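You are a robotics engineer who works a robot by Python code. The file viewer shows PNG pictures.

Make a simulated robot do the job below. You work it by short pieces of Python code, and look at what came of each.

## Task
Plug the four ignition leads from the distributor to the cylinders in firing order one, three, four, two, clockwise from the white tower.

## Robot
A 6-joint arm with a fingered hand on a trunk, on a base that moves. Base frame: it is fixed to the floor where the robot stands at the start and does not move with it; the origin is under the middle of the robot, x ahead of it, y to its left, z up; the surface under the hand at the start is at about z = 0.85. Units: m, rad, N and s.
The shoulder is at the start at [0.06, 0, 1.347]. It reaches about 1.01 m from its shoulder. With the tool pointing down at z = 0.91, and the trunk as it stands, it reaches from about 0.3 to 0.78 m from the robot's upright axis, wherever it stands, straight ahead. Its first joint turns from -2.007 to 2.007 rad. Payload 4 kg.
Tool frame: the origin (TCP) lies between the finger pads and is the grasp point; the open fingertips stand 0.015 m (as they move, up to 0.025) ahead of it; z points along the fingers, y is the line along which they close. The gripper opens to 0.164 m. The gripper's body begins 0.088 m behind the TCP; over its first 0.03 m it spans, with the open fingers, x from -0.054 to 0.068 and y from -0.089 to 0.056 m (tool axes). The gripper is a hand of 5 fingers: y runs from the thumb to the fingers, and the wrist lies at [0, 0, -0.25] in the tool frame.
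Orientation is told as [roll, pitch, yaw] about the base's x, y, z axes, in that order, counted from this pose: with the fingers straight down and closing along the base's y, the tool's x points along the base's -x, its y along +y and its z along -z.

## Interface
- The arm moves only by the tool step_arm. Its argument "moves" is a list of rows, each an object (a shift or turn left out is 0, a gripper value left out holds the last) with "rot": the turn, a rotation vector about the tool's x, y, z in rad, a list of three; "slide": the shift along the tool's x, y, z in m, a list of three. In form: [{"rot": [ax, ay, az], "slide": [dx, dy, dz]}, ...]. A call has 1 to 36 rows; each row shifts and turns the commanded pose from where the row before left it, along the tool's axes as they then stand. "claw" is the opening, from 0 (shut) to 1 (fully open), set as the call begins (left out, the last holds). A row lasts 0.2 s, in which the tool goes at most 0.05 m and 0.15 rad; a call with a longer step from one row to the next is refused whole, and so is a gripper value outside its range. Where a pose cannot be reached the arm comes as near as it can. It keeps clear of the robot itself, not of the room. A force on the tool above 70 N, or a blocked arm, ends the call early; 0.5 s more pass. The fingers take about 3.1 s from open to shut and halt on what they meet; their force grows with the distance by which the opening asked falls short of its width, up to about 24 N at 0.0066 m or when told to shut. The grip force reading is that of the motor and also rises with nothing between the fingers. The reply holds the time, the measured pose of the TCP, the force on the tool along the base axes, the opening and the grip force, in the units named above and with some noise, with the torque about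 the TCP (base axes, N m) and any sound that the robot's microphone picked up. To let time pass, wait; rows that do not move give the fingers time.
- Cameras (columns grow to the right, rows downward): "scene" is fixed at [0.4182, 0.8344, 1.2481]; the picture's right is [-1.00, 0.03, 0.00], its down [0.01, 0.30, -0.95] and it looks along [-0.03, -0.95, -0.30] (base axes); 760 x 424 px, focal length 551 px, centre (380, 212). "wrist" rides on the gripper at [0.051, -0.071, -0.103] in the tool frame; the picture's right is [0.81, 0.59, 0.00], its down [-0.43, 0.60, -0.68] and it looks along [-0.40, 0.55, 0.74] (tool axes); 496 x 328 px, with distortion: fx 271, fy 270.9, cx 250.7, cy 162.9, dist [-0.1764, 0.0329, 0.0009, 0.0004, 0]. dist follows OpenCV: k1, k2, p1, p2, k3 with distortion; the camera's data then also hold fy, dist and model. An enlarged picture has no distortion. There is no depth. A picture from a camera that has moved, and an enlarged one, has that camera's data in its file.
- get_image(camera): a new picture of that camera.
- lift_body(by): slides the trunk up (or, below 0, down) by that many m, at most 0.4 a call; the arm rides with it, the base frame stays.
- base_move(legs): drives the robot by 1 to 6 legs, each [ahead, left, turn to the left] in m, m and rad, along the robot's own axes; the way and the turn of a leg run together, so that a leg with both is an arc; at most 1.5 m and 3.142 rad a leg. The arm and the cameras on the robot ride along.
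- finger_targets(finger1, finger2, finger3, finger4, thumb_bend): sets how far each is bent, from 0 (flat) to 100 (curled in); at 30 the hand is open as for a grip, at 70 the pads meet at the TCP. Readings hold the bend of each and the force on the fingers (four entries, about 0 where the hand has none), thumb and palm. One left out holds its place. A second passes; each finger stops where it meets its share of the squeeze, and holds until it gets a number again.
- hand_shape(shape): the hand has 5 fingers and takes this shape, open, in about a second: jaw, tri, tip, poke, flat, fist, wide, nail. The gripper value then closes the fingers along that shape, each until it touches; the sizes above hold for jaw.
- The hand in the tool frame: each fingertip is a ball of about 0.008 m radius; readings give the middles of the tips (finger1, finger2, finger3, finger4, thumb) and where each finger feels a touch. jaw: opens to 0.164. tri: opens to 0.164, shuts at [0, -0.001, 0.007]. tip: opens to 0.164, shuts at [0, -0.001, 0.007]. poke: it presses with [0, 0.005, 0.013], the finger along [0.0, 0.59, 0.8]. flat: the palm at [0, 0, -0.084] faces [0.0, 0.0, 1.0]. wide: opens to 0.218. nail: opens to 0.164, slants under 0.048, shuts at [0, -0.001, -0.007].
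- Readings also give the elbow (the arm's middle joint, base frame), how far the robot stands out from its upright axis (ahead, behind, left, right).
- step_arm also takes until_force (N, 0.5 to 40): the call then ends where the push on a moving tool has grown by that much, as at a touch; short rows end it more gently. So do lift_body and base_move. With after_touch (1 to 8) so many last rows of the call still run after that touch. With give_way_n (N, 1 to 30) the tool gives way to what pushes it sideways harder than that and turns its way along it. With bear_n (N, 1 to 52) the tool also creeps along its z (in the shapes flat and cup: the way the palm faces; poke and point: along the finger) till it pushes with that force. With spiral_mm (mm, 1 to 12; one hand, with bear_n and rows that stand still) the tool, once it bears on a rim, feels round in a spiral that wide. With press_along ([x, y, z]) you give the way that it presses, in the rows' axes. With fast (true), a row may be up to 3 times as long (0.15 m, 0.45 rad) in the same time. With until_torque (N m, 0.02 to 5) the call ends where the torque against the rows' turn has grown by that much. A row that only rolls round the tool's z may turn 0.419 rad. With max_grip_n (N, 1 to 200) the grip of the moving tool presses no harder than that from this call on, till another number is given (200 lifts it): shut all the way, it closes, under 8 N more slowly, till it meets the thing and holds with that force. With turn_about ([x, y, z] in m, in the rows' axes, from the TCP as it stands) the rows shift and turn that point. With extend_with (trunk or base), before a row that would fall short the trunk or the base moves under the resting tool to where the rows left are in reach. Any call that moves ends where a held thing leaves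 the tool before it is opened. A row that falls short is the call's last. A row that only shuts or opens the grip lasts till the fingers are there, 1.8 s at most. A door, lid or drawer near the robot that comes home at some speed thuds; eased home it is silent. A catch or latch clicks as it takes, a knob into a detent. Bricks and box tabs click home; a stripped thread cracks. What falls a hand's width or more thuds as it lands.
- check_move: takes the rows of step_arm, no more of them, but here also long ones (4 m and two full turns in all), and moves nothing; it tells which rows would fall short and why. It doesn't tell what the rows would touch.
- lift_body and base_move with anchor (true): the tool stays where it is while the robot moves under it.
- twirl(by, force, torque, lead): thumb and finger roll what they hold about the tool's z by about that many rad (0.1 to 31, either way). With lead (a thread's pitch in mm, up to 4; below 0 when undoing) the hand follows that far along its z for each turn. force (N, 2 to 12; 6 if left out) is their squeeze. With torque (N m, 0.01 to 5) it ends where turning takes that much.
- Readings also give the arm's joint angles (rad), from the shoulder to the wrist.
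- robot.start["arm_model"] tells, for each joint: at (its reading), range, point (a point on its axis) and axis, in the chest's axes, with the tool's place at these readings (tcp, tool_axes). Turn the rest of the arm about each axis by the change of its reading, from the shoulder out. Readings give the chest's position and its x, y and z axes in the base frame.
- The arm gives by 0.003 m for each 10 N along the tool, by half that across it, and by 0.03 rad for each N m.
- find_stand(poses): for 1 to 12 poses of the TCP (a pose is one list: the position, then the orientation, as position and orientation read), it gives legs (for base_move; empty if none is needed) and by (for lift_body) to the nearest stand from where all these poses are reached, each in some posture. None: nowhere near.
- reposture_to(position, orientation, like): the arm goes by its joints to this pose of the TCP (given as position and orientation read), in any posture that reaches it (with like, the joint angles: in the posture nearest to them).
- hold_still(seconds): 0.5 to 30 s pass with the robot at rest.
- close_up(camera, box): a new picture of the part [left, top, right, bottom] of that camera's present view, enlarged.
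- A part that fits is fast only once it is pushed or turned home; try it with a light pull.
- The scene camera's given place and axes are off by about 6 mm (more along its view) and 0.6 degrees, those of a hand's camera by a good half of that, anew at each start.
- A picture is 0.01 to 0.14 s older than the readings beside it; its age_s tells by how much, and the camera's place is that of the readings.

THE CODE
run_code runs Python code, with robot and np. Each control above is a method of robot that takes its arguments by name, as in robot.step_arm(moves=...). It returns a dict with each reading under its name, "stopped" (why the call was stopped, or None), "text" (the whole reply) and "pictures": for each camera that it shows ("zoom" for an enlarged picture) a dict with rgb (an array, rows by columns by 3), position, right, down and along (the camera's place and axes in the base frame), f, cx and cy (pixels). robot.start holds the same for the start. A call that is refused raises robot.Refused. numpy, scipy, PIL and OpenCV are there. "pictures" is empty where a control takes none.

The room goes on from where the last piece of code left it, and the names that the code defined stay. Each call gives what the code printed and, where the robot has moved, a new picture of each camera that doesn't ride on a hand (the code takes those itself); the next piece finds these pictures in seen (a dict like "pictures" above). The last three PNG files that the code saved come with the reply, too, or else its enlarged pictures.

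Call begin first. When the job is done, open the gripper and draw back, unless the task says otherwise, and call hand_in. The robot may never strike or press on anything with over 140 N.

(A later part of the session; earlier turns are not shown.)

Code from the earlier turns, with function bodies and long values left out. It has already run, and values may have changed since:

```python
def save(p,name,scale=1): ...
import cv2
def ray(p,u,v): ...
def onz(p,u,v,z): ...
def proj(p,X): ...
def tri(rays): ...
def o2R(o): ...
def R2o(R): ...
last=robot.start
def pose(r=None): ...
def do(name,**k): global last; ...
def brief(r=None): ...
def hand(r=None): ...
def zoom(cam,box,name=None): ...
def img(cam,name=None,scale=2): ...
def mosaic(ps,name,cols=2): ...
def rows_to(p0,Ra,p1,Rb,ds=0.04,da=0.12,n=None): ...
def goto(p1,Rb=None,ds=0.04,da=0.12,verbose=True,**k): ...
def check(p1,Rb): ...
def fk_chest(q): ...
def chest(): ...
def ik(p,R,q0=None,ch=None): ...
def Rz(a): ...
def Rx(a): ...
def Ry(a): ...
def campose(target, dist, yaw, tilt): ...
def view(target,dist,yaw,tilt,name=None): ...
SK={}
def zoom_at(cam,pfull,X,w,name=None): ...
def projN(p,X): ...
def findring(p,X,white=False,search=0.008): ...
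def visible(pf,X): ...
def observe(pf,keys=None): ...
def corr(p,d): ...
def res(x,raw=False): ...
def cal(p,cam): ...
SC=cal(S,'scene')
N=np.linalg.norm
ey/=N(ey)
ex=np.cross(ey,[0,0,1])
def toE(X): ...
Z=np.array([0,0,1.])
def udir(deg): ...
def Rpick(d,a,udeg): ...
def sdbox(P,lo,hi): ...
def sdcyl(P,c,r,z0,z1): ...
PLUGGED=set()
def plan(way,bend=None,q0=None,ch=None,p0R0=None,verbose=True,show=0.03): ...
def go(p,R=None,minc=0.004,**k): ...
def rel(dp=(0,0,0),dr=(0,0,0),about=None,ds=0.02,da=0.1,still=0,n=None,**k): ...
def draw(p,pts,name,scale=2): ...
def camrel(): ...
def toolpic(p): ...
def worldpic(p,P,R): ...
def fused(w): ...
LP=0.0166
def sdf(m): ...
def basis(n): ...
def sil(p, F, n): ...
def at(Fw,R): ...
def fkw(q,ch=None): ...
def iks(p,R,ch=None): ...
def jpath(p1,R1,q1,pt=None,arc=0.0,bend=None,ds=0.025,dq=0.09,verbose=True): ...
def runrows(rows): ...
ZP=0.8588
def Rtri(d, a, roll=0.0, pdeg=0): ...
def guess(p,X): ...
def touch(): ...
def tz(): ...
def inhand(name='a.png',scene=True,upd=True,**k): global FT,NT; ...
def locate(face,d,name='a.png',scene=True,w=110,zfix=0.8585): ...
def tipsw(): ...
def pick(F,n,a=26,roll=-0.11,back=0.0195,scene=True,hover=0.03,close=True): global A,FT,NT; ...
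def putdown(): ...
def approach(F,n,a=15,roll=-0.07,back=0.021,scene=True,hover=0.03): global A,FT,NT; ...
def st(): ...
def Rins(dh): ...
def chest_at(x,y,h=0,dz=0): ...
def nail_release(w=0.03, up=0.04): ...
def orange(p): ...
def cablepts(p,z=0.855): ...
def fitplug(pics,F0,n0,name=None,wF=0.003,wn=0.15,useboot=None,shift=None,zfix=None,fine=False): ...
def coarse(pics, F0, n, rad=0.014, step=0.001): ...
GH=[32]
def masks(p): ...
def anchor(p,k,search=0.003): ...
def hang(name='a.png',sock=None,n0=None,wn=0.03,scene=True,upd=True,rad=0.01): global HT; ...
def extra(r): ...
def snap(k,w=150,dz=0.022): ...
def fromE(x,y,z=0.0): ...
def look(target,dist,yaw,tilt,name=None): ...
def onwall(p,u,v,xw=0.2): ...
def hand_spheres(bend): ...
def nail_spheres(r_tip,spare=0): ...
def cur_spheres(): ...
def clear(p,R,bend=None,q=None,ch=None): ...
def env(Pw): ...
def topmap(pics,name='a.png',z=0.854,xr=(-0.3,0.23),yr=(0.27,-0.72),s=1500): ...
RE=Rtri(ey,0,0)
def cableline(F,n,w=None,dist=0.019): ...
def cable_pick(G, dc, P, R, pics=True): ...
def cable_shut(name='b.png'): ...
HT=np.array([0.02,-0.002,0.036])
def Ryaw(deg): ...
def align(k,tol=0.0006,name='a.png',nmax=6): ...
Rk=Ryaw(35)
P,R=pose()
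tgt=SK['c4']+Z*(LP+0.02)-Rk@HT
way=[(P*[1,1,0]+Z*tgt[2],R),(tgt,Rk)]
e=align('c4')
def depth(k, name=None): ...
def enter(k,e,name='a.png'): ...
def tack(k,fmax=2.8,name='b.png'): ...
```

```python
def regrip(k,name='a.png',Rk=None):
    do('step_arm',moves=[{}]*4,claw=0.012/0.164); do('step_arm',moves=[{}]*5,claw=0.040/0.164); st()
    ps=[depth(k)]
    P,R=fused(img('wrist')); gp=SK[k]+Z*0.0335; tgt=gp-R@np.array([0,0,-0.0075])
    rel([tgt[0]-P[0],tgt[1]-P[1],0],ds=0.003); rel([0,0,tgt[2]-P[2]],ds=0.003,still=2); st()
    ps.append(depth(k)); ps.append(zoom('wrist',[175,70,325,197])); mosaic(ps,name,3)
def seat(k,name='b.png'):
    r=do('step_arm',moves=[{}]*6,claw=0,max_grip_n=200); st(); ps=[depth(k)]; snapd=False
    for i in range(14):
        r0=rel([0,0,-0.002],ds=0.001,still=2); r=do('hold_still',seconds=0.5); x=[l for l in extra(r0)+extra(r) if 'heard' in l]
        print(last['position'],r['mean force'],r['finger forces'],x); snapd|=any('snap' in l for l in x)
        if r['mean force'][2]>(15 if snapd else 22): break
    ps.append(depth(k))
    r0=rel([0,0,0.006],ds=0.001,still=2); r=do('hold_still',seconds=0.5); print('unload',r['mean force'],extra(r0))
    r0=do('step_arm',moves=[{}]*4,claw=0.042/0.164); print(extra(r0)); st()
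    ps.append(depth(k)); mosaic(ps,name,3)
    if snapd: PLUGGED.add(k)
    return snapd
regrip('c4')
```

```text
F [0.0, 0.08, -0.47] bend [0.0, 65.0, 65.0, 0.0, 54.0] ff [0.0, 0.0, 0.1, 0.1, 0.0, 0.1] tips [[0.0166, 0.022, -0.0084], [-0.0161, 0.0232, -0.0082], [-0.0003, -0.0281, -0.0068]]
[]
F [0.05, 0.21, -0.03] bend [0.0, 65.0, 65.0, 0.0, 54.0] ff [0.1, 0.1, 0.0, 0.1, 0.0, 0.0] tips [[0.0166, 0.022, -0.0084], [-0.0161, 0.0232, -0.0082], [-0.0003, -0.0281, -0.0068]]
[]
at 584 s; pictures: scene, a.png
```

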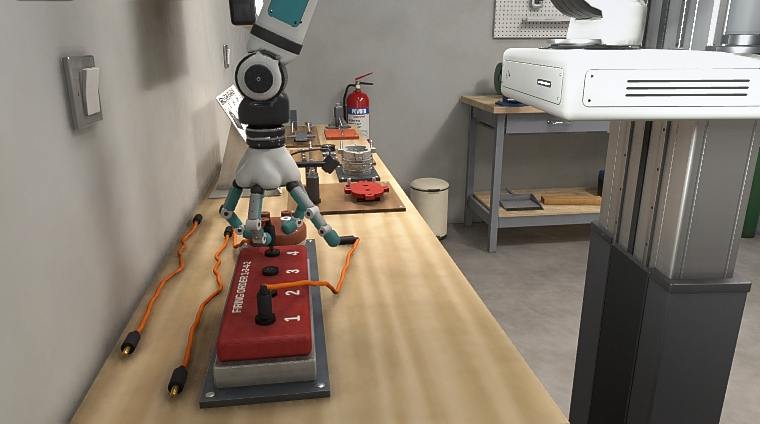

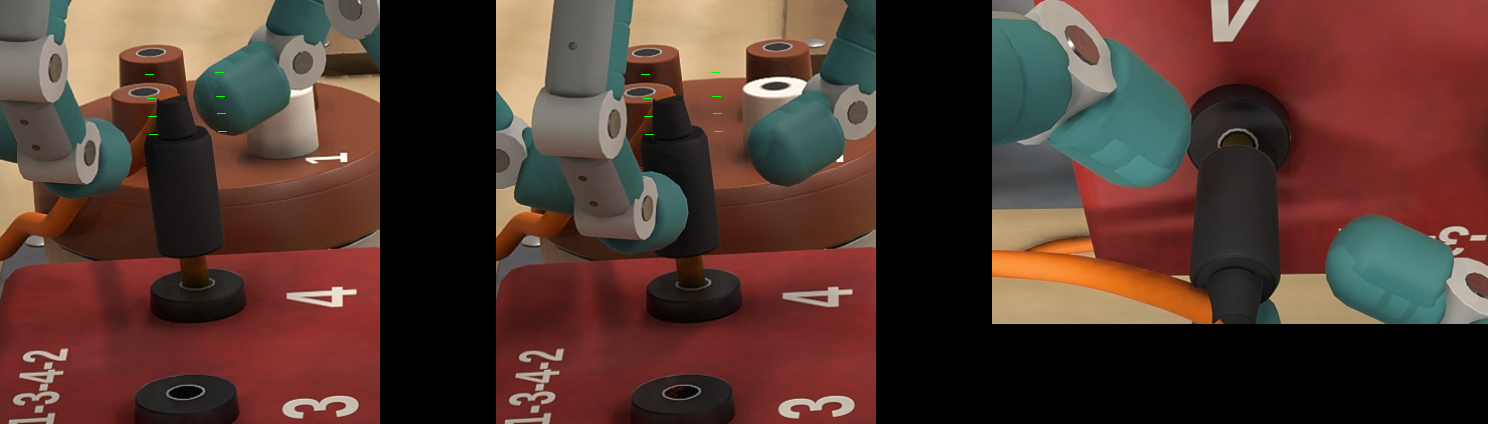

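```python
ok=seat('c4'); print(ok)
if ok: r0=rel([0,0,0.07],ds=0.008); print(extra(r0)); zoom_at('scene',SC,SK['c4']+ex*0.05,220,'c.png')
```

```text
F [-0.52, 0.29, -0.01] bend [17.0, 73.0, 73.0, 17.0, 61.0] ff [0.0, 10.8, 12.6, 0.1, 19.2, 0.0] tips [[0.0075, 0.0122, -0.0078], [-0.0092, 0.012, -0.0079], [0.0, -0.0128, -0.0094]]
['touch: [-, [0.0028, 0.0094, -0.004], [-0.0045, 0.008, -0.0069], -, [0.0006, -0.0084, -0.0049]]']
[0.5612, -0.004, 0.9507] [-0.75, -0.03, 3.2] [0.0, 11.6, 12.7, 0.1, 20.4, 0.0] []
[0.56, -0.0049, 0.9485] [-0.78, 0.24, 2.73] [0.0, 12.1, 12.6, 0.0, 19.6, 0.0] []
[0.5604, -0.0045, 0.9473] [-0.71, 0.62, 3.4] [0.0, 12.9, 12.2, 0.0, 18.9, 0.0] []
[0.5606, -0.0038, 0.9453] [-1.36, 0.61, 6.39] [0.0, 13.7, 12.6, 0.1, 20.4, 0.0] []
[0.5605, -0.0046, 0.9455] [-2.3, -1.14, 8.41] [0.0, 13.4, 13.2, 0.0, 22.7, 0.1] []
[0.5606, -0.0049, 0.9451] [-3.36, -0.15, 9.46] [0.0, 14.2, 13.4, 0.0, 22.3, 0.0] []
[0.562, -0.005, 0.9428] [-3.57, 0.14, 13.37] [0.0, 15.0, 14.4, 0.1, 24.0, 0.1] []
[0.5613, -0.0046, 0.9395] [-3.21, 0.37, 10.06] [0.0, 15.0, 14.5, 0.1, 22.8, 0.1] ['heard: snap']
[0.56, -0.0051, 0.9393] [-3.95, 0.38, 12.47] [0.1, 15.4, 15.3, 0.0, 23.4, 0.1] []
[0.5602, -0.0048, 0.9388] [-5.51, 0.66, 17.96] [0.0, 14.6, 15.3, 0.0, 27.7, 0.0] []
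unload [-2.65, 0.46, 4.47] ['stops so far: 1']
['stops so far: 1']
F [0.19, 0.05, -0.22] bend [0.0, 64.0, 65.0, 0.0, 54.0] ff [0.0, 0.0, 0.0, 0.0, 0.1, 0.0] tips [[0.0171, 0.0233, -0.0069], [-0.0167, 0.0224, -0.0071], [-0.0007, -0.0292, -0.0074]]
[]
True
['stops so far: 1']
at 609 s; pictures: scene, b.png, c.png
```

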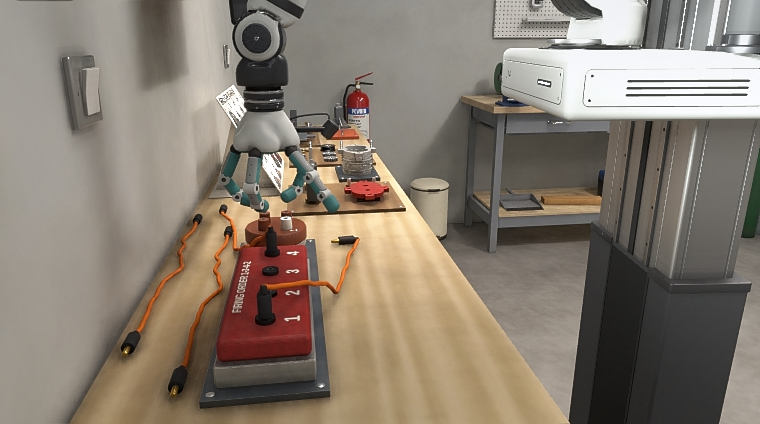

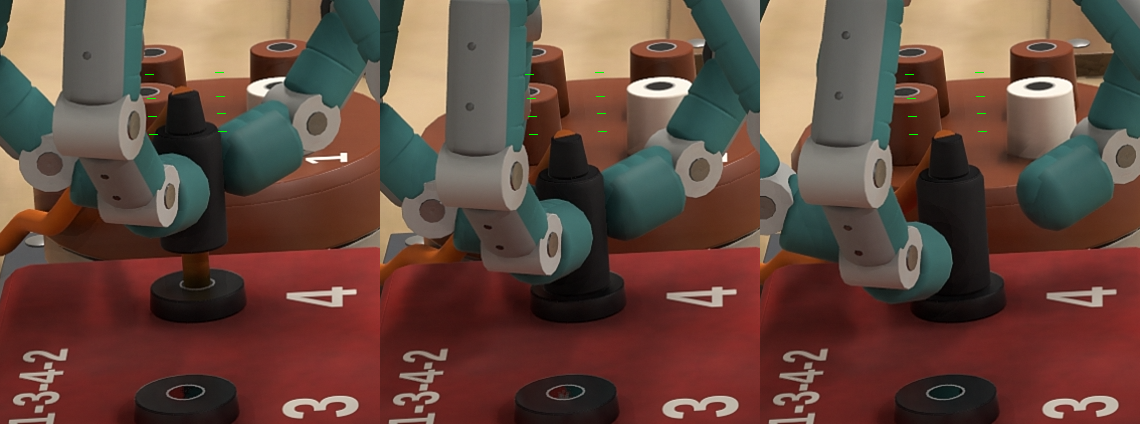

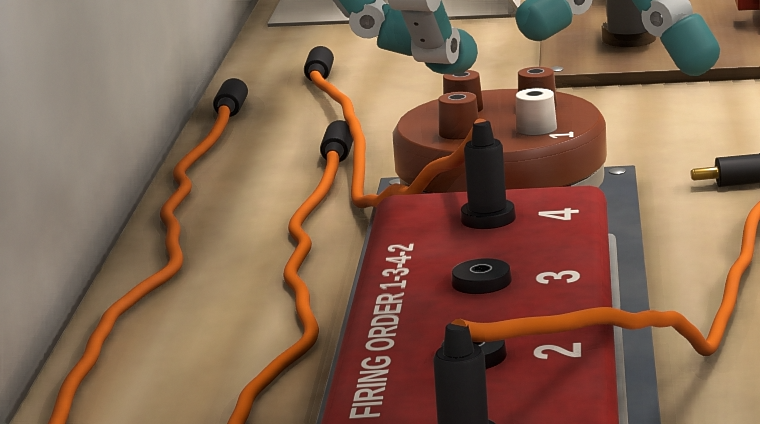

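```python
go(fromE(0.06,0.0,1.04),RE,verbose=False)
do('finger_targets',finger1=0,finger2=62,finger3=62,finger4=0,thumb_bend=49); do('hold_still',seconds=1); hand()
Pc=fromE(0.141,0.105,0.0)
way=[(Pc+Z*1.0,RE),(Pc+Z*0.9,RE),(Pc+Z*0.869,RE)]
plan(way)
go(*way[0],verbose=False); go(*way[1],ds=0.015); do('hold_still',seconds=0.5)
w=img('wrist','a.png'); P,R=fused(w); w=worldpic(w,P,R); print(toE(tipsw()))
C=toE(cablepts(w,0.8555)); k=(np.abs(C[:,1]-0.085)<0.015)&(C[:,0]<0.15)&(C[:,0]>0.08); print(C[k].mean(0),k.sum())
```

```text
bend [9.0, 62.0, 62.0, 0.0, 49.0] ff [0.1, 0.0, 0.0, 0.0, 0.1, 0.0] tips [[0.1104, -0.036, -0.0097], [0.0147, 0.0201, 0.0057], [-0.0138, 0.0197, 0.0072], [-0.1121, -0.0368, -0.0106], [0.0006, -0.0505, 0.0062]]
[0.676 0.228 1.   ] q [-0.39  1.05  1.23  0.    0.85  0.27] margin 0.56 err 0.0 min|q6| 0.71 {'wall': (0.0202, 'f2.1'), 'switch': (0.0229, 'wrist')}
[0.676 0.228 0.9  ] q [-0.39  1.27  1.11  0.    0.77  0.27] margin 0.59 err 0.0 min|q6| 0.77 {'wall': (0.0202, 'f3.1'), 'plate': (0.0273, 'f5.tip'), 'cover': (0.0155, 'f5.1'), 'switch': (0.0237, 'wrist'), 'head': (0.0141, 'f5.2')}
[0.676 0.228 0.869] q [-0.39  1.34  1.05  0.    0.75  0.27] margin 0.66 err 0.0 min|q6| 0.75 {'table': (0.004, 'f2.tip'), 'wall': (0.0202, 'f3.1'), 'plate': (0.0041, 'f5.2'), 'cover': (0.0147, 'f5.1'), 'switch': (0.0239, 'wrist'), 'head': (0.0092, 'f5.1')}
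t 616.2 stop None pos [0.6767, 0.2261, 0.9011] ori [0.003, -0.002, -1.464] F [0.5, -0.6, 0.8] w 0.097 gf 0.0 q [-0.386, 1.255, 0.0, 1.129, -0.003, 0.754, 0.278]
   err 0.002 0.0054
[[ 0.1049  0.213   0.9121]
 [ 0.1605  0.117   0.8969]
 [ 0.16    0.0885  0.8955]
 [ 0.1031 -0.0095  0.9134]
 [ 0.0899  0.1032  0.8964]]
[0.1079 0.0877 0.8555] 343
at 617 s; pictures: scene, a.png
```

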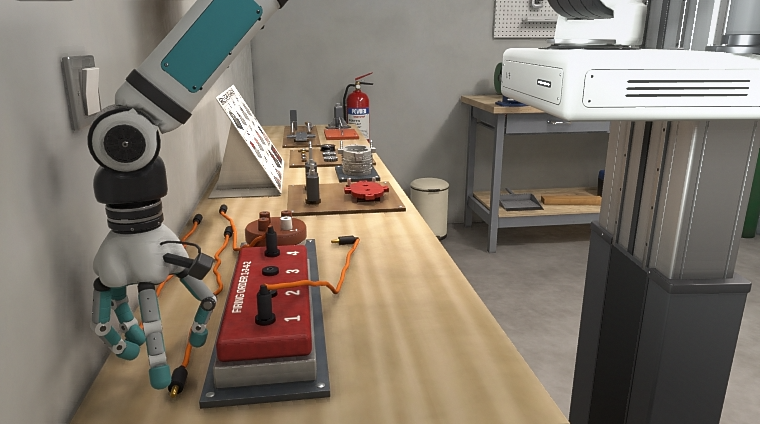

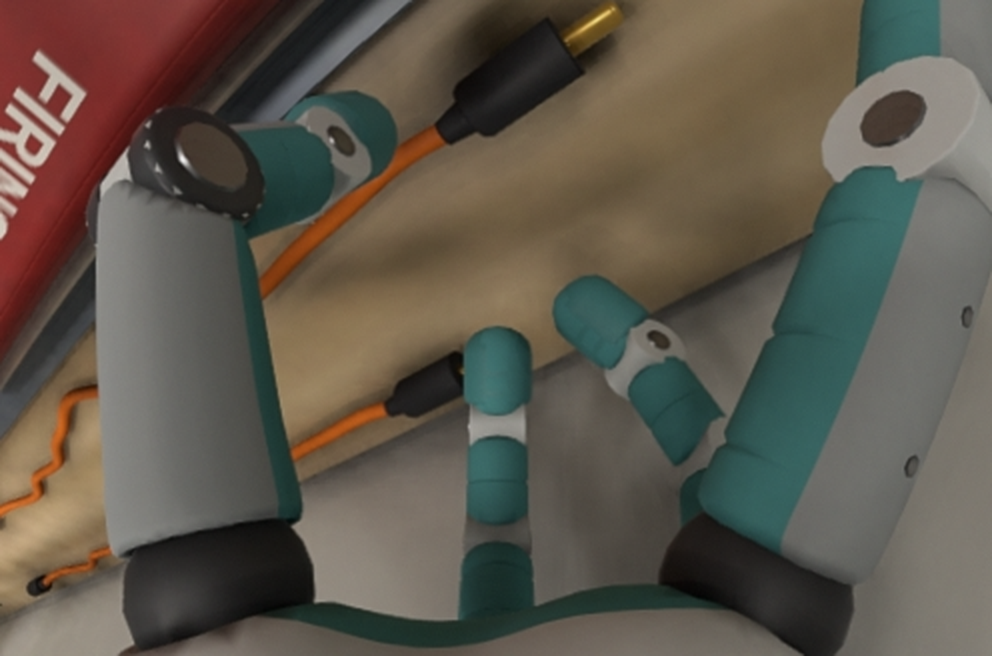

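```python
rel(ex*0.002+ey*0.003-Z*0.02,ds=0.005)
r=rel((0,0,-0.02),ds=0.002,until_force=3.0); st(); print(toE(tipsw()))
rel((0,0,0.001))
for b in(55,60,64): do('finger_targets',thumb_bend=b)
st()
do('finger_targets',thumb_bend=60); rel([0,0,0.035],ds=0.008)
img('wrist','a.png'); zoom_at('scene',SC,fromE(0.13,0.1,0.86),160,'b.png'); None
```

```text
F [0.18, 0.16, 2.29] bend [9.0, 62.0, 61.0, 0.0, 49.0] ff [0.1, 0.2, 2.1, 0.0, 0.0, 0.1] tips [[0.0135, 0.0202, 0.0066], [-0.0157, 0.0212, 0.0067], [0.0006, -0.0505, 0.0062]]
['touch: [-, -, [-0.0149, 0.0197, 0.0159], -, -]']
[[ 0.1083  0.2154  0.8755]
 [ 0.1641  0.1182  0.8595]
 [ 0.165   0.089   0.8595]
 [ 0.1065 -0.0071  0.8767]
 [ 0.0934  0.1056  0.8597]]
F [-0.16, 0.01, 0.06] bend [9.0, 62.0, 62.0, 0.0, 64.0] ff [0.0, 0.0, 0.0, 0.1, 0.0, 0.1] tips [[0.0142, 0.0199, 0.0073], [-0.0138, 0.0205, 0.0059], [0.0, -0.0197, 0.0077]]
[]
at 628 s; pictures: scene, a.png, b.png
```

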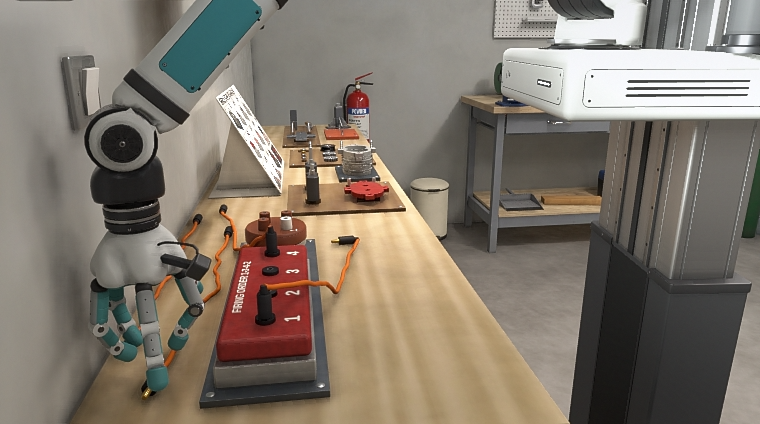

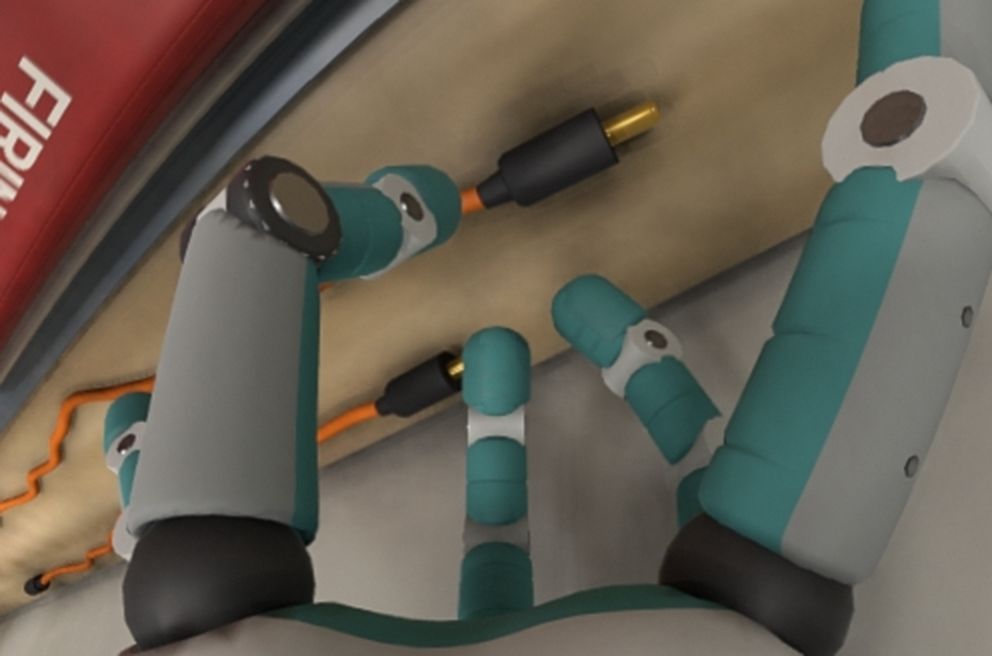

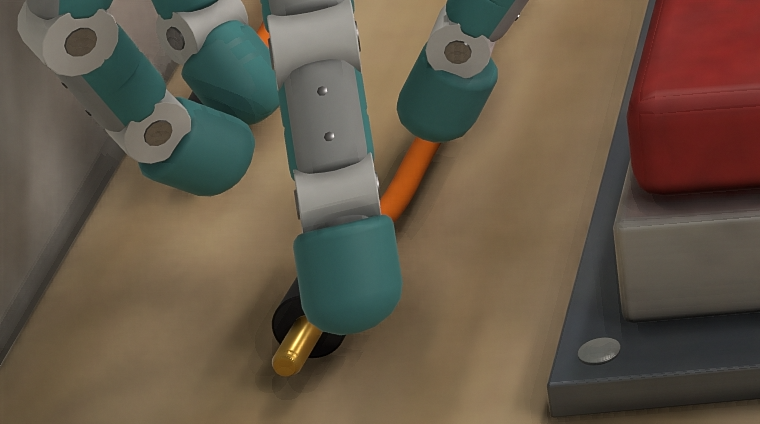

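```python
def wpic(name=None):
    w=img('wrist',name); P,R=fused(w); return worldpic(w,P,R),P,R
w,P,R=wpic()
face=onz(w,606/2,135/2,ZP); d=onz(w,658/2,112/2,ZP)-onz(w,505/2,180/2,ZP); d/=N(d); print(toE(face),d@ex)
go(P*[1,1,0]+Z*0.99-ex*0.005,verbose=False); go(fromE(0.06,0.08,1.03),verbose=False)
do('hand_shape',shape='nail'); do('step_arm',moves=[{}],claw=0.018/0.164); do('hold_still',seconds=2); hand()
G=face-d*0.061
go(G*[1,1,0]+Z*0.99,RE,verbose=False); go(G*[1,1,0]+Z*0.895,RE,ds=0.02); do('hold_still',seconds=0.5)
F,n,P,R=locate(face,d,'a.png',scene=False); w,P,R=wpic('b.png')
G,dc=cableline(F,n,w); print(toE(G))
```

```text
[0.1378 0.1476 0.8588] 0.15752930955801073
bend [0.0, 71.0, 72.0, 0.0, 60.0] ff [0.1, 0.0, 0.0, 0.0, 0.0, 0.0] tips [[0.1123, -0.0374, -0.0113], [0.0102, 0.0145, -0.0067], [-0.0097, 0.0141, -0.0066], [-0.1134, -0.037, -0.0112], [-0.0001, -0.0168, -0.0081]]
t 637.2 stop None pos [0.6672, 0.2101, 0.8961] ori [0.008, 0.0, -1.454] F [-0.3, 0.2, 0.4] w 0.0178 gf 0.1 q [-0.368, 1.227, 0.0, 1.204, 0.002, 0.702, 0.25]
   err 0.0024 0.01
face [0.6683 0.2701 0.8585] n [ 0.0148  0.9996 -0.0258] E [0.1376 0.1481 0.8585] [(23, 36)] 0.045 []
neck [0.1323 0.1059 0.8585] cable dir E [-0.17 -0.99] pts 392 smax 0.026
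[0.1291 0.0872 0.8585]
at 638 s; pictures: scene, a.png, b.png
```

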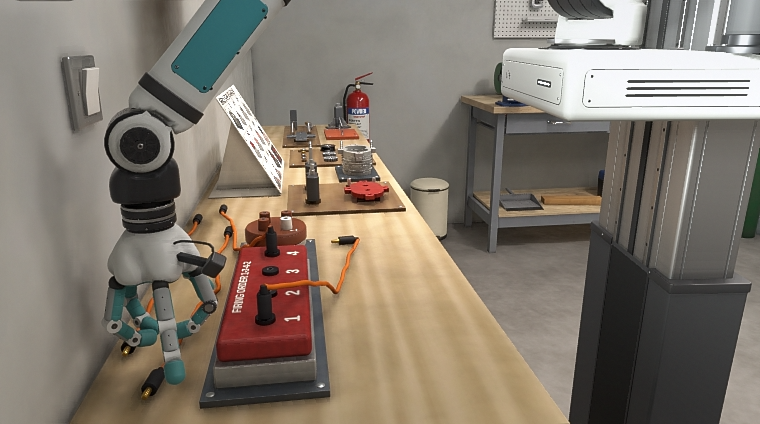

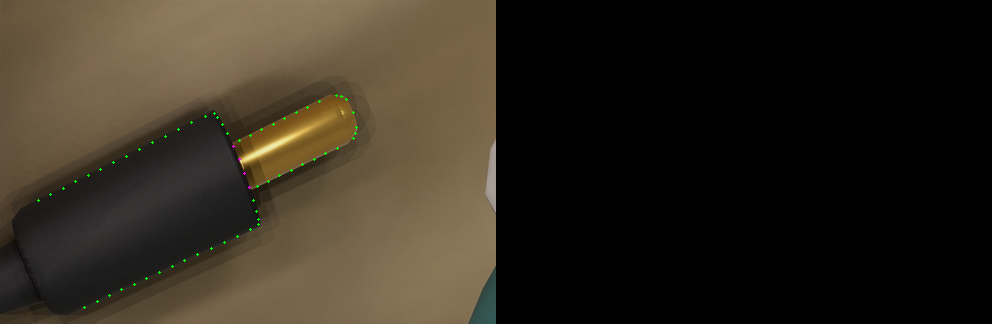

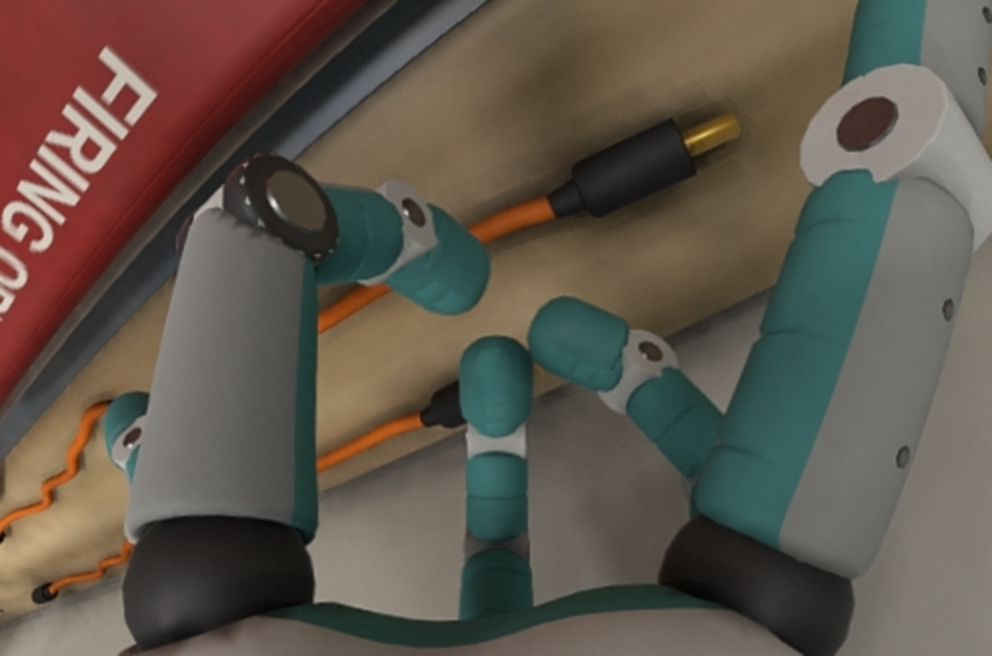

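```python
cable_pick(G+ex*0.003,ey.copy(),P,R); cable_shut()
```

```text
[0.671 0.209 0.896] q [-0.36  1.24  1.17  0.    0.73  0.25] margin 0.69 err 0.0 min|q6| 0.73 {'wall': (0.0228, 'f3.1'), 'cover': (0.0151, 'f5.1'), 'switch': (0.0176, 'wrist'), 'head': (0.0235, 'f5.1')}
[0.671 0.209 0.858] q [-0.36  1.33  1.1   0.    0.7   0.25] margin 0.7 err 0.0 min|q6| 0.7 {'table': (0.0065, 'f2.tip'), 'wall': (0.0228, 'f3.1'), 'plate': (0.011, 'f5.1'), 'cover': (0.0111, 'f5.1'), 'switch': (0.0187, 'wrist'), 'head': (0.0051, 'f5.1')}
F [-0.05, 0.12, 1.31] bend [0.0, 71.0, 72.0, 0.0, 60.0] ff [0.0, 0.4, 0.4, 0.0, 0.3, 0.0] tips [[0.0099, 0.0144, -0.0078], [-0.0104, 0.0138, -0.0085], [-0.0001, -0.0168, -0.0081]]
['touch: [-, [0.0099, 0.0142, -0.0003], [-0.01, 0.0145, 0.0007], -, [-0.0008, -0.0169, 0.0004]]']
z 0.8506171444908721
F [-1.23, -0.5, 9.28] bend [13.0, 74.0, 74.0, 13.0, 64.0] ff [4.2, 0.0, 0.0, 5.2, 0.0, 0.1] tips [[0.0076, 0.0081, -0.0067], [-0.0068, 0.0084, -0.0069], [-0.0005, -0.0099, -0.0066]]
['touch: [[0.1033, -0.0333, 0.0033], -, -, [-0.103, -0.0342, 0.0025], -]']
z 0.8534214955231703 grip 17.7 0.0024
F [-0.28, -0.51, -0.29] bend [18.0, 74.0, 74.0, 19.0, 64.0] ff [0.0, 0.0, 0.0, 0.1, 0.0, 0.1] tips [[0.0076, 0.0081, -0.0067], [-0.0059, 0.0087, -0.0063], [-0.0005, -0.0099, -0.0066]]
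[]
grip 18.0 0.0024
at 648 s; pictures: scene, b.png
```

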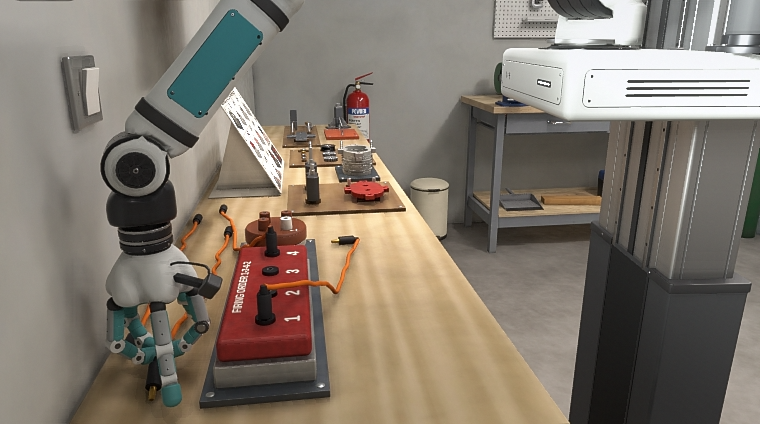

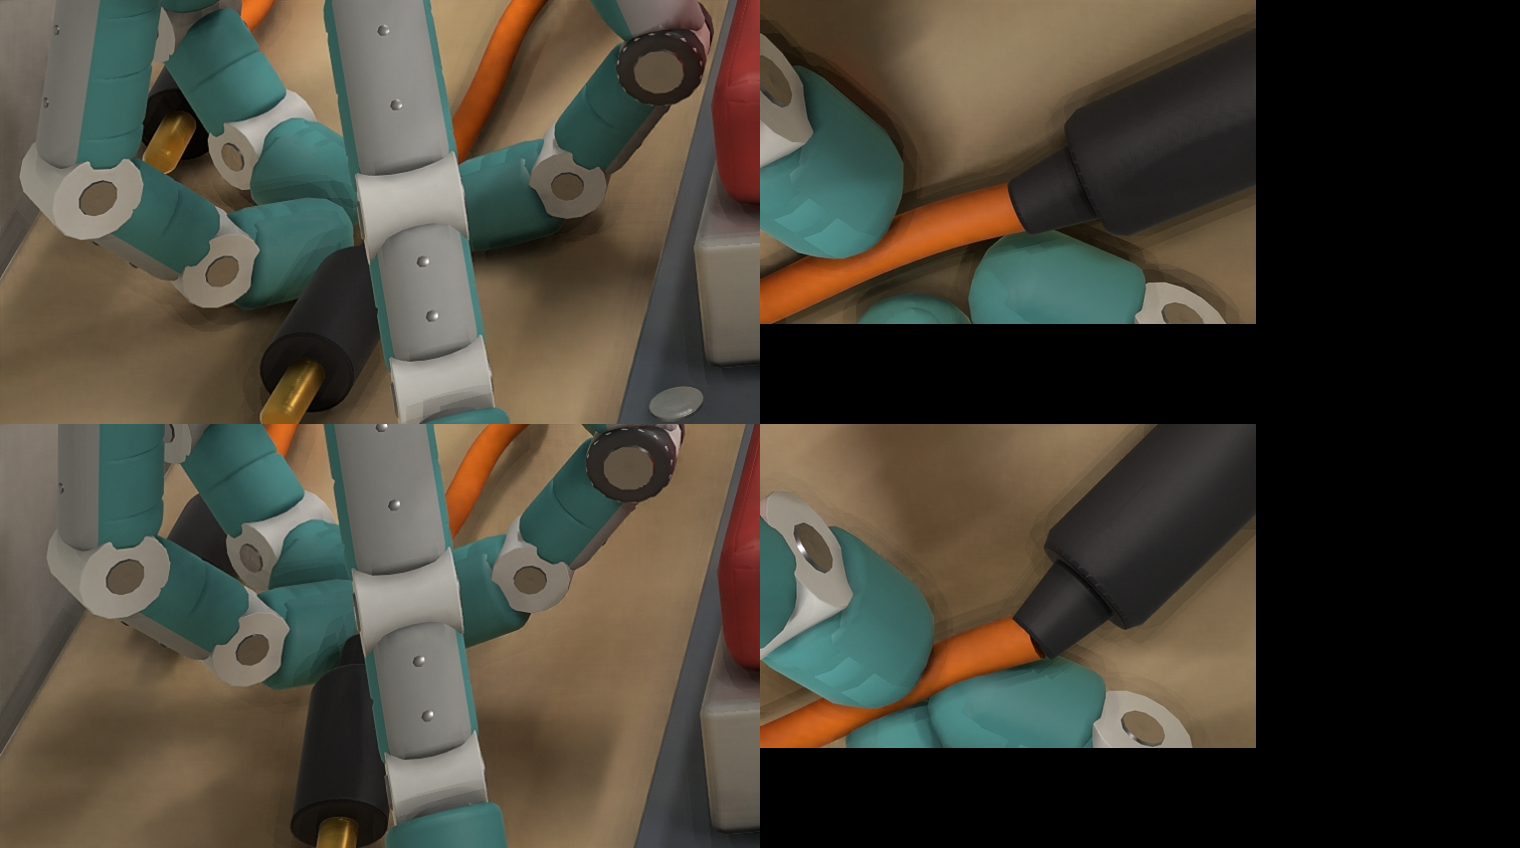

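```python
import inspect
print(brief() if callable(brief) else None)
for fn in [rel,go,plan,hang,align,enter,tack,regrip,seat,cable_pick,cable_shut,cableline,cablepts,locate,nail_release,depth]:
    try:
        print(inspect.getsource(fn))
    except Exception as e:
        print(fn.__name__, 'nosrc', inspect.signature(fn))
```

```text
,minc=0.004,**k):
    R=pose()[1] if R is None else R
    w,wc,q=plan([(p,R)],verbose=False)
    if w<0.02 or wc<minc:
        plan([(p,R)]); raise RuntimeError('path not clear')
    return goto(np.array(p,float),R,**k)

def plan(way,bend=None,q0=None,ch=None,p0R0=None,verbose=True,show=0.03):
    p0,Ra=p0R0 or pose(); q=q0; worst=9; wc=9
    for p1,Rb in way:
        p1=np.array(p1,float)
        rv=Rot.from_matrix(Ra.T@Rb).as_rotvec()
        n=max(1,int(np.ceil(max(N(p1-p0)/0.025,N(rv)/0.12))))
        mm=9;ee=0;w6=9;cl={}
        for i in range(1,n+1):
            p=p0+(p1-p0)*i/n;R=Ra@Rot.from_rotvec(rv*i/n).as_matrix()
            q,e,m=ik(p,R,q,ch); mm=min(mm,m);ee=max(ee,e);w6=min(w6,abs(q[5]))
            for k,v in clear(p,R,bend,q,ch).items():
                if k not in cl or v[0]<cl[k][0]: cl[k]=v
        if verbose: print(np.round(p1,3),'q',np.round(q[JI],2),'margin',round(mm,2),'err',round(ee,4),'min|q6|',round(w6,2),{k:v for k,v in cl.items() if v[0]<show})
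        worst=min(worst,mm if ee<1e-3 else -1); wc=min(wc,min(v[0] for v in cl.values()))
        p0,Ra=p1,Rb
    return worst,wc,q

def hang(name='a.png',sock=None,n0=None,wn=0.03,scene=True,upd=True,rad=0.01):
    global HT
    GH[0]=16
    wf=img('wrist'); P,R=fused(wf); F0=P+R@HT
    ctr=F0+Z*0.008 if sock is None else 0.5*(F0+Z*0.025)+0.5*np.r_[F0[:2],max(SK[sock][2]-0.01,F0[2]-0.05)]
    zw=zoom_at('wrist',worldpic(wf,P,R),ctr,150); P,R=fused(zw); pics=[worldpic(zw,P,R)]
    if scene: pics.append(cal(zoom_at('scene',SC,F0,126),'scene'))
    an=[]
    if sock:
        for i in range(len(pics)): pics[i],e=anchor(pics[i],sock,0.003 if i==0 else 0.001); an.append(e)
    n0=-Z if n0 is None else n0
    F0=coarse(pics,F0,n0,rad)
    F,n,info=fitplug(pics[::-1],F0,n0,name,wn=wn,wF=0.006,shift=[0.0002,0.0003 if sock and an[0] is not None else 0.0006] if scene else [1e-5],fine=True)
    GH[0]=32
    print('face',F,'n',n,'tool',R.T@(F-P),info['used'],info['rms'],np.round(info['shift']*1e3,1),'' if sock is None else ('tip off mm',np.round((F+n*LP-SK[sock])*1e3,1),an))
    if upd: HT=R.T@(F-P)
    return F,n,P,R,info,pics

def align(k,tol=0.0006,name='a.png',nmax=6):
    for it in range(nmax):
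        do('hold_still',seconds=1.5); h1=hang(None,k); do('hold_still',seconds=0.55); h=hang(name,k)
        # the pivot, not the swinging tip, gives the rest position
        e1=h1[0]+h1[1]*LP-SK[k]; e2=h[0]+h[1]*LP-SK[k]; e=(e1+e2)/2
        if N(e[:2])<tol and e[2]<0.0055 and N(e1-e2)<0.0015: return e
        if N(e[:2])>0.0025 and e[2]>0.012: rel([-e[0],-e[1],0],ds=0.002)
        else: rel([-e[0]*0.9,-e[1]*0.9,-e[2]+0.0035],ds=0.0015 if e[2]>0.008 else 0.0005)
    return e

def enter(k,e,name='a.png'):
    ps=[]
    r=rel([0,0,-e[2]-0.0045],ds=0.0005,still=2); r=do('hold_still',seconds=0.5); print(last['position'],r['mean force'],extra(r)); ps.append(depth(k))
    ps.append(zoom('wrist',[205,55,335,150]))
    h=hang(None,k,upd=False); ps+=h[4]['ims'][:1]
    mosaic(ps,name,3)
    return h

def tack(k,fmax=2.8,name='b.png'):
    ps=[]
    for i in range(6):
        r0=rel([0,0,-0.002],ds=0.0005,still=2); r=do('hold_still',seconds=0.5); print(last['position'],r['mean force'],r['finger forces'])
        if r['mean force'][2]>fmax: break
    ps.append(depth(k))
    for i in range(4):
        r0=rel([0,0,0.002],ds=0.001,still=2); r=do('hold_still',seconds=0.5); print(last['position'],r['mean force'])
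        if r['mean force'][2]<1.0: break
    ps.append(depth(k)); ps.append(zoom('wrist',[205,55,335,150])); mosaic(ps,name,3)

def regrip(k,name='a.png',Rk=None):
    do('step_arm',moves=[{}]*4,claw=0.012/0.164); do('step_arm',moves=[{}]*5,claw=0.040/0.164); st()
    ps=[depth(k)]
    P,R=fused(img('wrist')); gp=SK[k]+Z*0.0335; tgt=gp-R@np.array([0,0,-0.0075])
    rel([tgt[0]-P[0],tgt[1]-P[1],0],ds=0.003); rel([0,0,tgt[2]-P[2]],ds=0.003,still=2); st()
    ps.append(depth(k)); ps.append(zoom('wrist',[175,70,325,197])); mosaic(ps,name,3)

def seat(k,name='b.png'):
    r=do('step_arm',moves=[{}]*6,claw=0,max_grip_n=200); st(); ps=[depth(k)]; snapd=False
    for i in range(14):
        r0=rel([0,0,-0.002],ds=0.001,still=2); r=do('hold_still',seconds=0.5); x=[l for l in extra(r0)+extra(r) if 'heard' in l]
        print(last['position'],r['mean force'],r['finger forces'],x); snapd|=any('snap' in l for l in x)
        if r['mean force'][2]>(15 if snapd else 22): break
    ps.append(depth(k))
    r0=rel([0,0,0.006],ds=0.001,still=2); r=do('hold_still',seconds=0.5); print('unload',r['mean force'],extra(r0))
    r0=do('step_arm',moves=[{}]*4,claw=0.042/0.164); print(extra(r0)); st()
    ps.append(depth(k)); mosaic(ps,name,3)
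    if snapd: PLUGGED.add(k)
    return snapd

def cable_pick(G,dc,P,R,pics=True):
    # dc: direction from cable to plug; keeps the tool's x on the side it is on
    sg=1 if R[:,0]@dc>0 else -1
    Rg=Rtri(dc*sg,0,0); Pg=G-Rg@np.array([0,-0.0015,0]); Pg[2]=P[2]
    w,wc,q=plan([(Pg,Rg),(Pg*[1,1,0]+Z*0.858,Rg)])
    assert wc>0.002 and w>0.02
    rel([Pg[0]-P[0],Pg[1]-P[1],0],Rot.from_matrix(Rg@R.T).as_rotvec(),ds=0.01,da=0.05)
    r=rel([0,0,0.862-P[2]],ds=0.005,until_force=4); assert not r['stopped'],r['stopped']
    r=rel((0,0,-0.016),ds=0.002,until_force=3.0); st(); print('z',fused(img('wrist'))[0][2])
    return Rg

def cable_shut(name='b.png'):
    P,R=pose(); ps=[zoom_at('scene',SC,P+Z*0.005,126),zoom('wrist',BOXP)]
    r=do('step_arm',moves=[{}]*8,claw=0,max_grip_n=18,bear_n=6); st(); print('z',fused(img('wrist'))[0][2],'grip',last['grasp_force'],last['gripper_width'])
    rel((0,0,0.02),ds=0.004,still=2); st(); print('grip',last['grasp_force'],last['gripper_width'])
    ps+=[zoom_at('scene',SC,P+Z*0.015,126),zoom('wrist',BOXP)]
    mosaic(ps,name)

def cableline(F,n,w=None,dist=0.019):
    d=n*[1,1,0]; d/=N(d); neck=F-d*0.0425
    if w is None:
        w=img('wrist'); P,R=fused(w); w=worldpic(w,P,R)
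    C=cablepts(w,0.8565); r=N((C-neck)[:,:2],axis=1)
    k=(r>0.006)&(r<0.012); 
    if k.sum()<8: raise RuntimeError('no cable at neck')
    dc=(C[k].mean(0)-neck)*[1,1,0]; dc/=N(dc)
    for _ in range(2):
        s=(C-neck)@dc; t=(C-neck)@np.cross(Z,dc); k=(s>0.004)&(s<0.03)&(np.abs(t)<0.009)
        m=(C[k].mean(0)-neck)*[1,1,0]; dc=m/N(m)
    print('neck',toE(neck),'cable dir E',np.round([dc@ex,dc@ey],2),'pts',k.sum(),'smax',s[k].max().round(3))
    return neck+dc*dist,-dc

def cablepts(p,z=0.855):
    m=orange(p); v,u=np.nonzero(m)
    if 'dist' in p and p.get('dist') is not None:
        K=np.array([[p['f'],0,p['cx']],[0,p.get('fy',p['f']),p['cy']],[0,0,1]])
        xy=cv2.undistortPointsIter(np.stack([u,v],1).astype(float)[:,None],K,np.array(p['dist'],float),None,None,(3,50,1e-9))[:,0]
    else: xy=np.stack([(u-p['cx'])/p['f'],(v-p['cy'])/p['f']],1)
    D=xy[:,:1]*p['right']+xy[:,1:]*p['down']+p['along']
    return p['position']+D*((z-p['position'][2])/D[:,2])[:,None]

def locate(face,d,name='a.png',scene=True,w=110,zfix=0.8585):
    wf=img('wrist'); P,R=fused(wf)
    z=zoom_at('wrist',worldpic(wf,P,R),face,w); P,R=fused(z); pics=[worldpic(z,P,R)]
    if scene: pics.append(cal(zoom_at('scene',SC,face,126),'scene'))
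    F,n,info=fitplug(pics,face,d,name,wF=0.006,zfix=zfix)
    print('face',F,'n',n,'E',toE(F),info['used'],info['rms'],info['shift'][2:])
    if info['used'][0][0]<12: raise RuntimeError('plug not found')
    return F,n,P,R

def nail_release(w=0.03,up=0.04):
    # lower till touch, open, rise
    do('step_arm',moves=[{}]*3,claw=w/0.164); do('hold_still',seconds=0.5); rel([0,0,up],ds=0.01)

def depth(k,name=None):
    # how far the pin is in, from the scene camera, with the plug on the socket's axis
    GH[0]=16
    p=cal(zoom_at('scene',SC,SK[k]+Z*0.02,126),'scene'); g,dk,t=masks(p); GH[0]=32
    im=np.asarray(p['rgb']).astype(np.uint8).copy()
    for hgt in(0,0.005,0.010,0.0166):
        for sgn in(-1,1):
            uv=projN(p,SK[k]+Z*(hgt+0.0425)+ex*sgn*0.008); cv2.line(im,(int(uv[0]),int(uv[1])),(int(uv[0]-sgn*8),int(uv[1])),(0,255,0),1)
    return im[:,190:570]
at 648 s; pictures: none, as the robot has not moved
```

```python
st(); P,R=pose(); print(toE(P),R)
```

```text
F [-0.37, -0.31, -0.71] bend [18.0, 74.0, 74.0, 19.0, 64.0] ff [0.0, 0.0, 0.0, 0.1, 0.1, 0.1] tips [[0.0076, 0.0081, -0.0067], [-0.0059, 0.0087, -0.0063], [-0.0005, -0.0099, -0.0066]]
[]
[0.1358 0.0875 0.8683] [[-0.1155  0.9933 -0.0022]
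 [ 0.9933  0.1155  0.0018]
 [ 0.002  -0.002  -1.    ]]
at 648 s; pictures: scene
```

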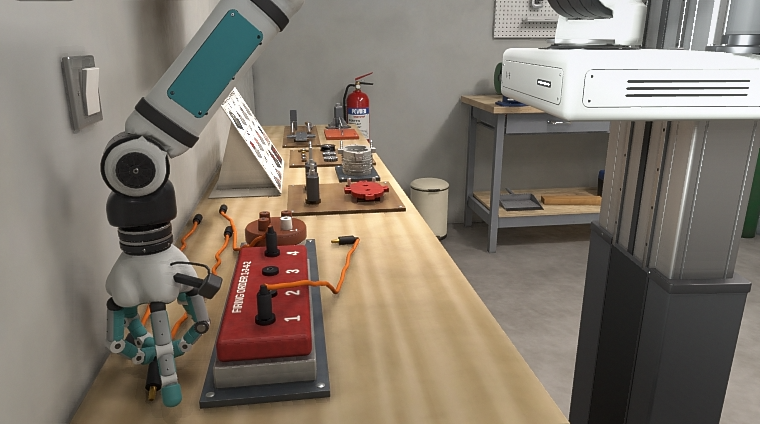

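```python
P,R=pose()
plan([(P+Z*0.05+ey*0.025-ex*0.008,R),(P+Z*0.1+ey*0.02-ex*0.03,R)])
r=rel(Z*0.05+ey*0.025-ex*0.008,ds=0.005,still=2); st()
HT=np.array([0.02,-0.002,0.036])
P,R=pose()
mosaic([zoom_at('scene',SC,P,150),zoom('wrist',[150,40,360,200])],'a.png')
```

```text
[0.662 0.234 0.918] q [-0.4   1.2   1.2   0.01  0.75  0.28] margin 0.67 err 0.0 min|q6| 0.73 {'table': (0.0263, 'f4.tip'), 'wall': (0.0263, 'f3.1'), 'plate': (0.0278, 'f4.tip'), 'cover': (0.015, 'f5.1'), 'switch': (0.0225, 'wrist'), 'head': (0.0205, 'f5.1')}
[0.641 0.226 0.968] q [-0.41  1.03  1.37  0.01  0.74  0.28] margin 0.67 err 0.0 min|q6| 0.74 {'cover': (0.029, 'f4.tip')}
F [-0.11, -0.11, -0.69] bend [18.0, 74.0, 74.0, 19.0, 64.0] ff [0.0, 0.1, 0.0, 0.0, 0.1, 0.1] tips [[0.0076, 0.0081, -0.0067], [-0.0067, 0.0086, -0.006], [-0.0005, -0.0099, -0.0066]]
[]
at 652 s; pictures: scene, a.png
```

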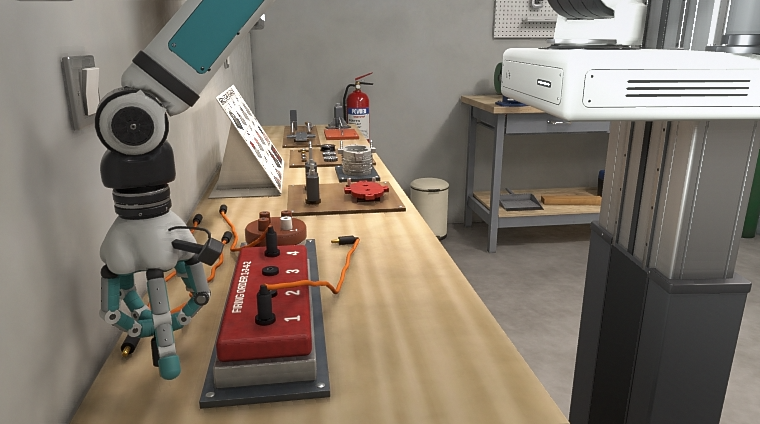

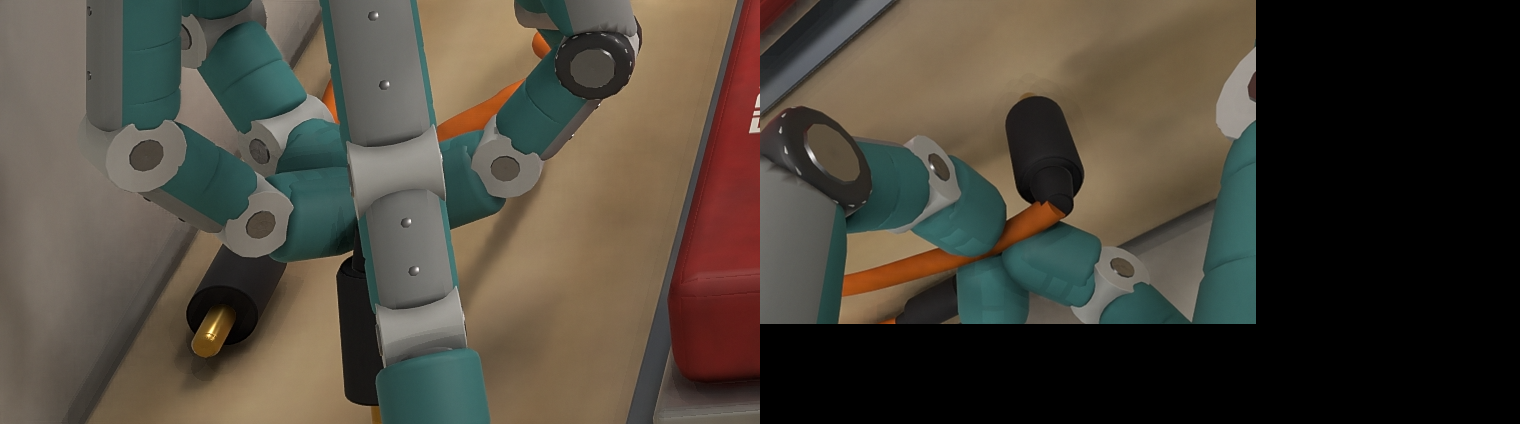

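```python
h=hang('a.png',scene=False)
print(HT,PLUGGED)
P,R=pose()
for yaw in (20,35,50):
    Rk=Ryaw(yaw); k='c3'
    hov=SK[k]+Z*(LP+.02)-Rk@HT
    print(yaw)
    p1=fromE(0.095,0.09,1.03)
    plan([(P+Z*0.05-ex*0.02,R),(p1,R),(hov*[1,1,0]+Z*1.03,Rk),(hov,Rk),(hov-Z*0.035,Rk),(SK[k]+Z*0.02,Rk)])
```

```text
face [0.656  0.2552 0.8855] n [ 0.0211  0.0389 -0.999 ] tool [ 0.0217 -0.0019  0.0347] [(0, 40)] 0.055 [0. 0.] 
[ 0.0217 -0.0019  0.0347] {'c4', 'c1'}
20
[0.641 0.231 0.969] q [-0.41  1.04  1.36  0.01  0.74  0.29] margin 0.67 err 0.0 min|q6| 0.74 {'cover': (0.0288, 'f4.tip')}
[0.632 0.208 1.03 ] q [-0.38  0.88  1.48  0.01  0.78  0.26] margin 0.64 err 0.0 min|q6| 0.75 {}
[0.563 0.052 1.03 ] q [-0.14  0.67  1.91  0.    0.57 -0.32] margin 0.66 err 0.0 min|q6| 0.57 {}
[0.563 0.052 0.997] q [-0.14  0.74  1.89  0.    0.51 -0.32] margin 0.67 err 0.0 min|q6| 0.51 {}
[0.563 0.052 0.962] q [-0.14  0.82  1.86  0.    0.46 -0.32] margin 0.69 err 0.0 min|q6| 0.46 {'plug_c4': (0.0223, 'f4.1')}
[0.552 0.07  0.946] q [-0.19  0.85  1.87  0.    0.42 -0.28] margin 0.7 err 0.0 min|q6| 0.42 {'cover': (0.0172, 'f4.tip'), 'c4': (0.015, 'f4.tip'), 'plug_c4': (-0.0044, 'f4.1'), 'c3': (0.0185, 'f2.tip')}
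35
[0.641 0.231 0.969] q [-0.41  1.04  1.36  0.01  0.74  0.29] margin 0.67 err 0.0 min|q6| 0.74 {'cover': (0.0288, 'f4.tip')}
[0.632 0.208 1.03 ] q [-0.38  0.88  1.48  0.01  0.78  0.26] margin 0.64 err 0.0 min|q6| 0.75 {}
[0.568 0.055 1.03 ] q [-0.15  0.67  1.89  0.    0.58 -0.58] margin 0.67 err 0.0 min|q6| 0.58 {}
[0.568 0.055 0.997] q [-0.15  0.75  1.87  0.    0.52 -0.58] margin 0.69 err 0.0 min|q6| 0.52 {}
[0.568 0.055 0.962] q [-0.15  0.83  1.84  0.    0.47 -0.58] margin 0.71 err 0.0 min|q6| 0.47 {'plug_c4': (0.0257, 'f5.1')}
[0.552 0.07  0.946] q [-0.19  0.85  1.87  0.    0.42 -0.54] margin 0.7 err 0.0 min|q6| 0.42 {'cover': (0.0172, 'f4.tip'), 'c4': (0.0221, 'f4.tip'), 'plug_c4': (0.0107, 'f4.1'), 'c3': (0.0185, 'f2.tip')}
50
[0.641 0.231 0.969] q [-0.41  1.04  1.36  0.01  0.74  0.29] margin 0.67 err 0.0 min|q6| 0.74 {'cover': (0.0288, 'f4.tip')}
[0.632 0.208 1.03 ] q [-0.38  0.88  1.48  0.01  0.78  0.26] margin 0.64 err 0.0 min|q6| 0.75 {}
[0.571 0.06  1.03 ] q [-0.16  0.68  1.87  0.    0.58 -0.83] margin 0.67 err 0.0 min|q6| 0.58 {}
[0.571 0.06  0.997] q [-0.16  0.75  1.85  0.    0.53 -0.83] margin 0.7 err 0.0 min|q6| 0.53 {}
[0.571 0.06  0.962] q [-0.16  0.84  1.83  0.    0.48 -0.83] margin 0.72 err 0.0 min|q6| 0.48 {'plug_c4': (0.0171, 'f5.1')}
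[0.552 0.07  0.946] q [-0.19  0.85  1.87  0.    0.42 -0.8 ] margin 0.7 err 0.0 min|q6| 0.42 {'cover': (0.0172, 'f4.tip'), 'plug_c4': (0.0245, 'f5.1'), 'c3': (0.0185, 'f2.tip')}
at 655 s; pictures: a.png
```

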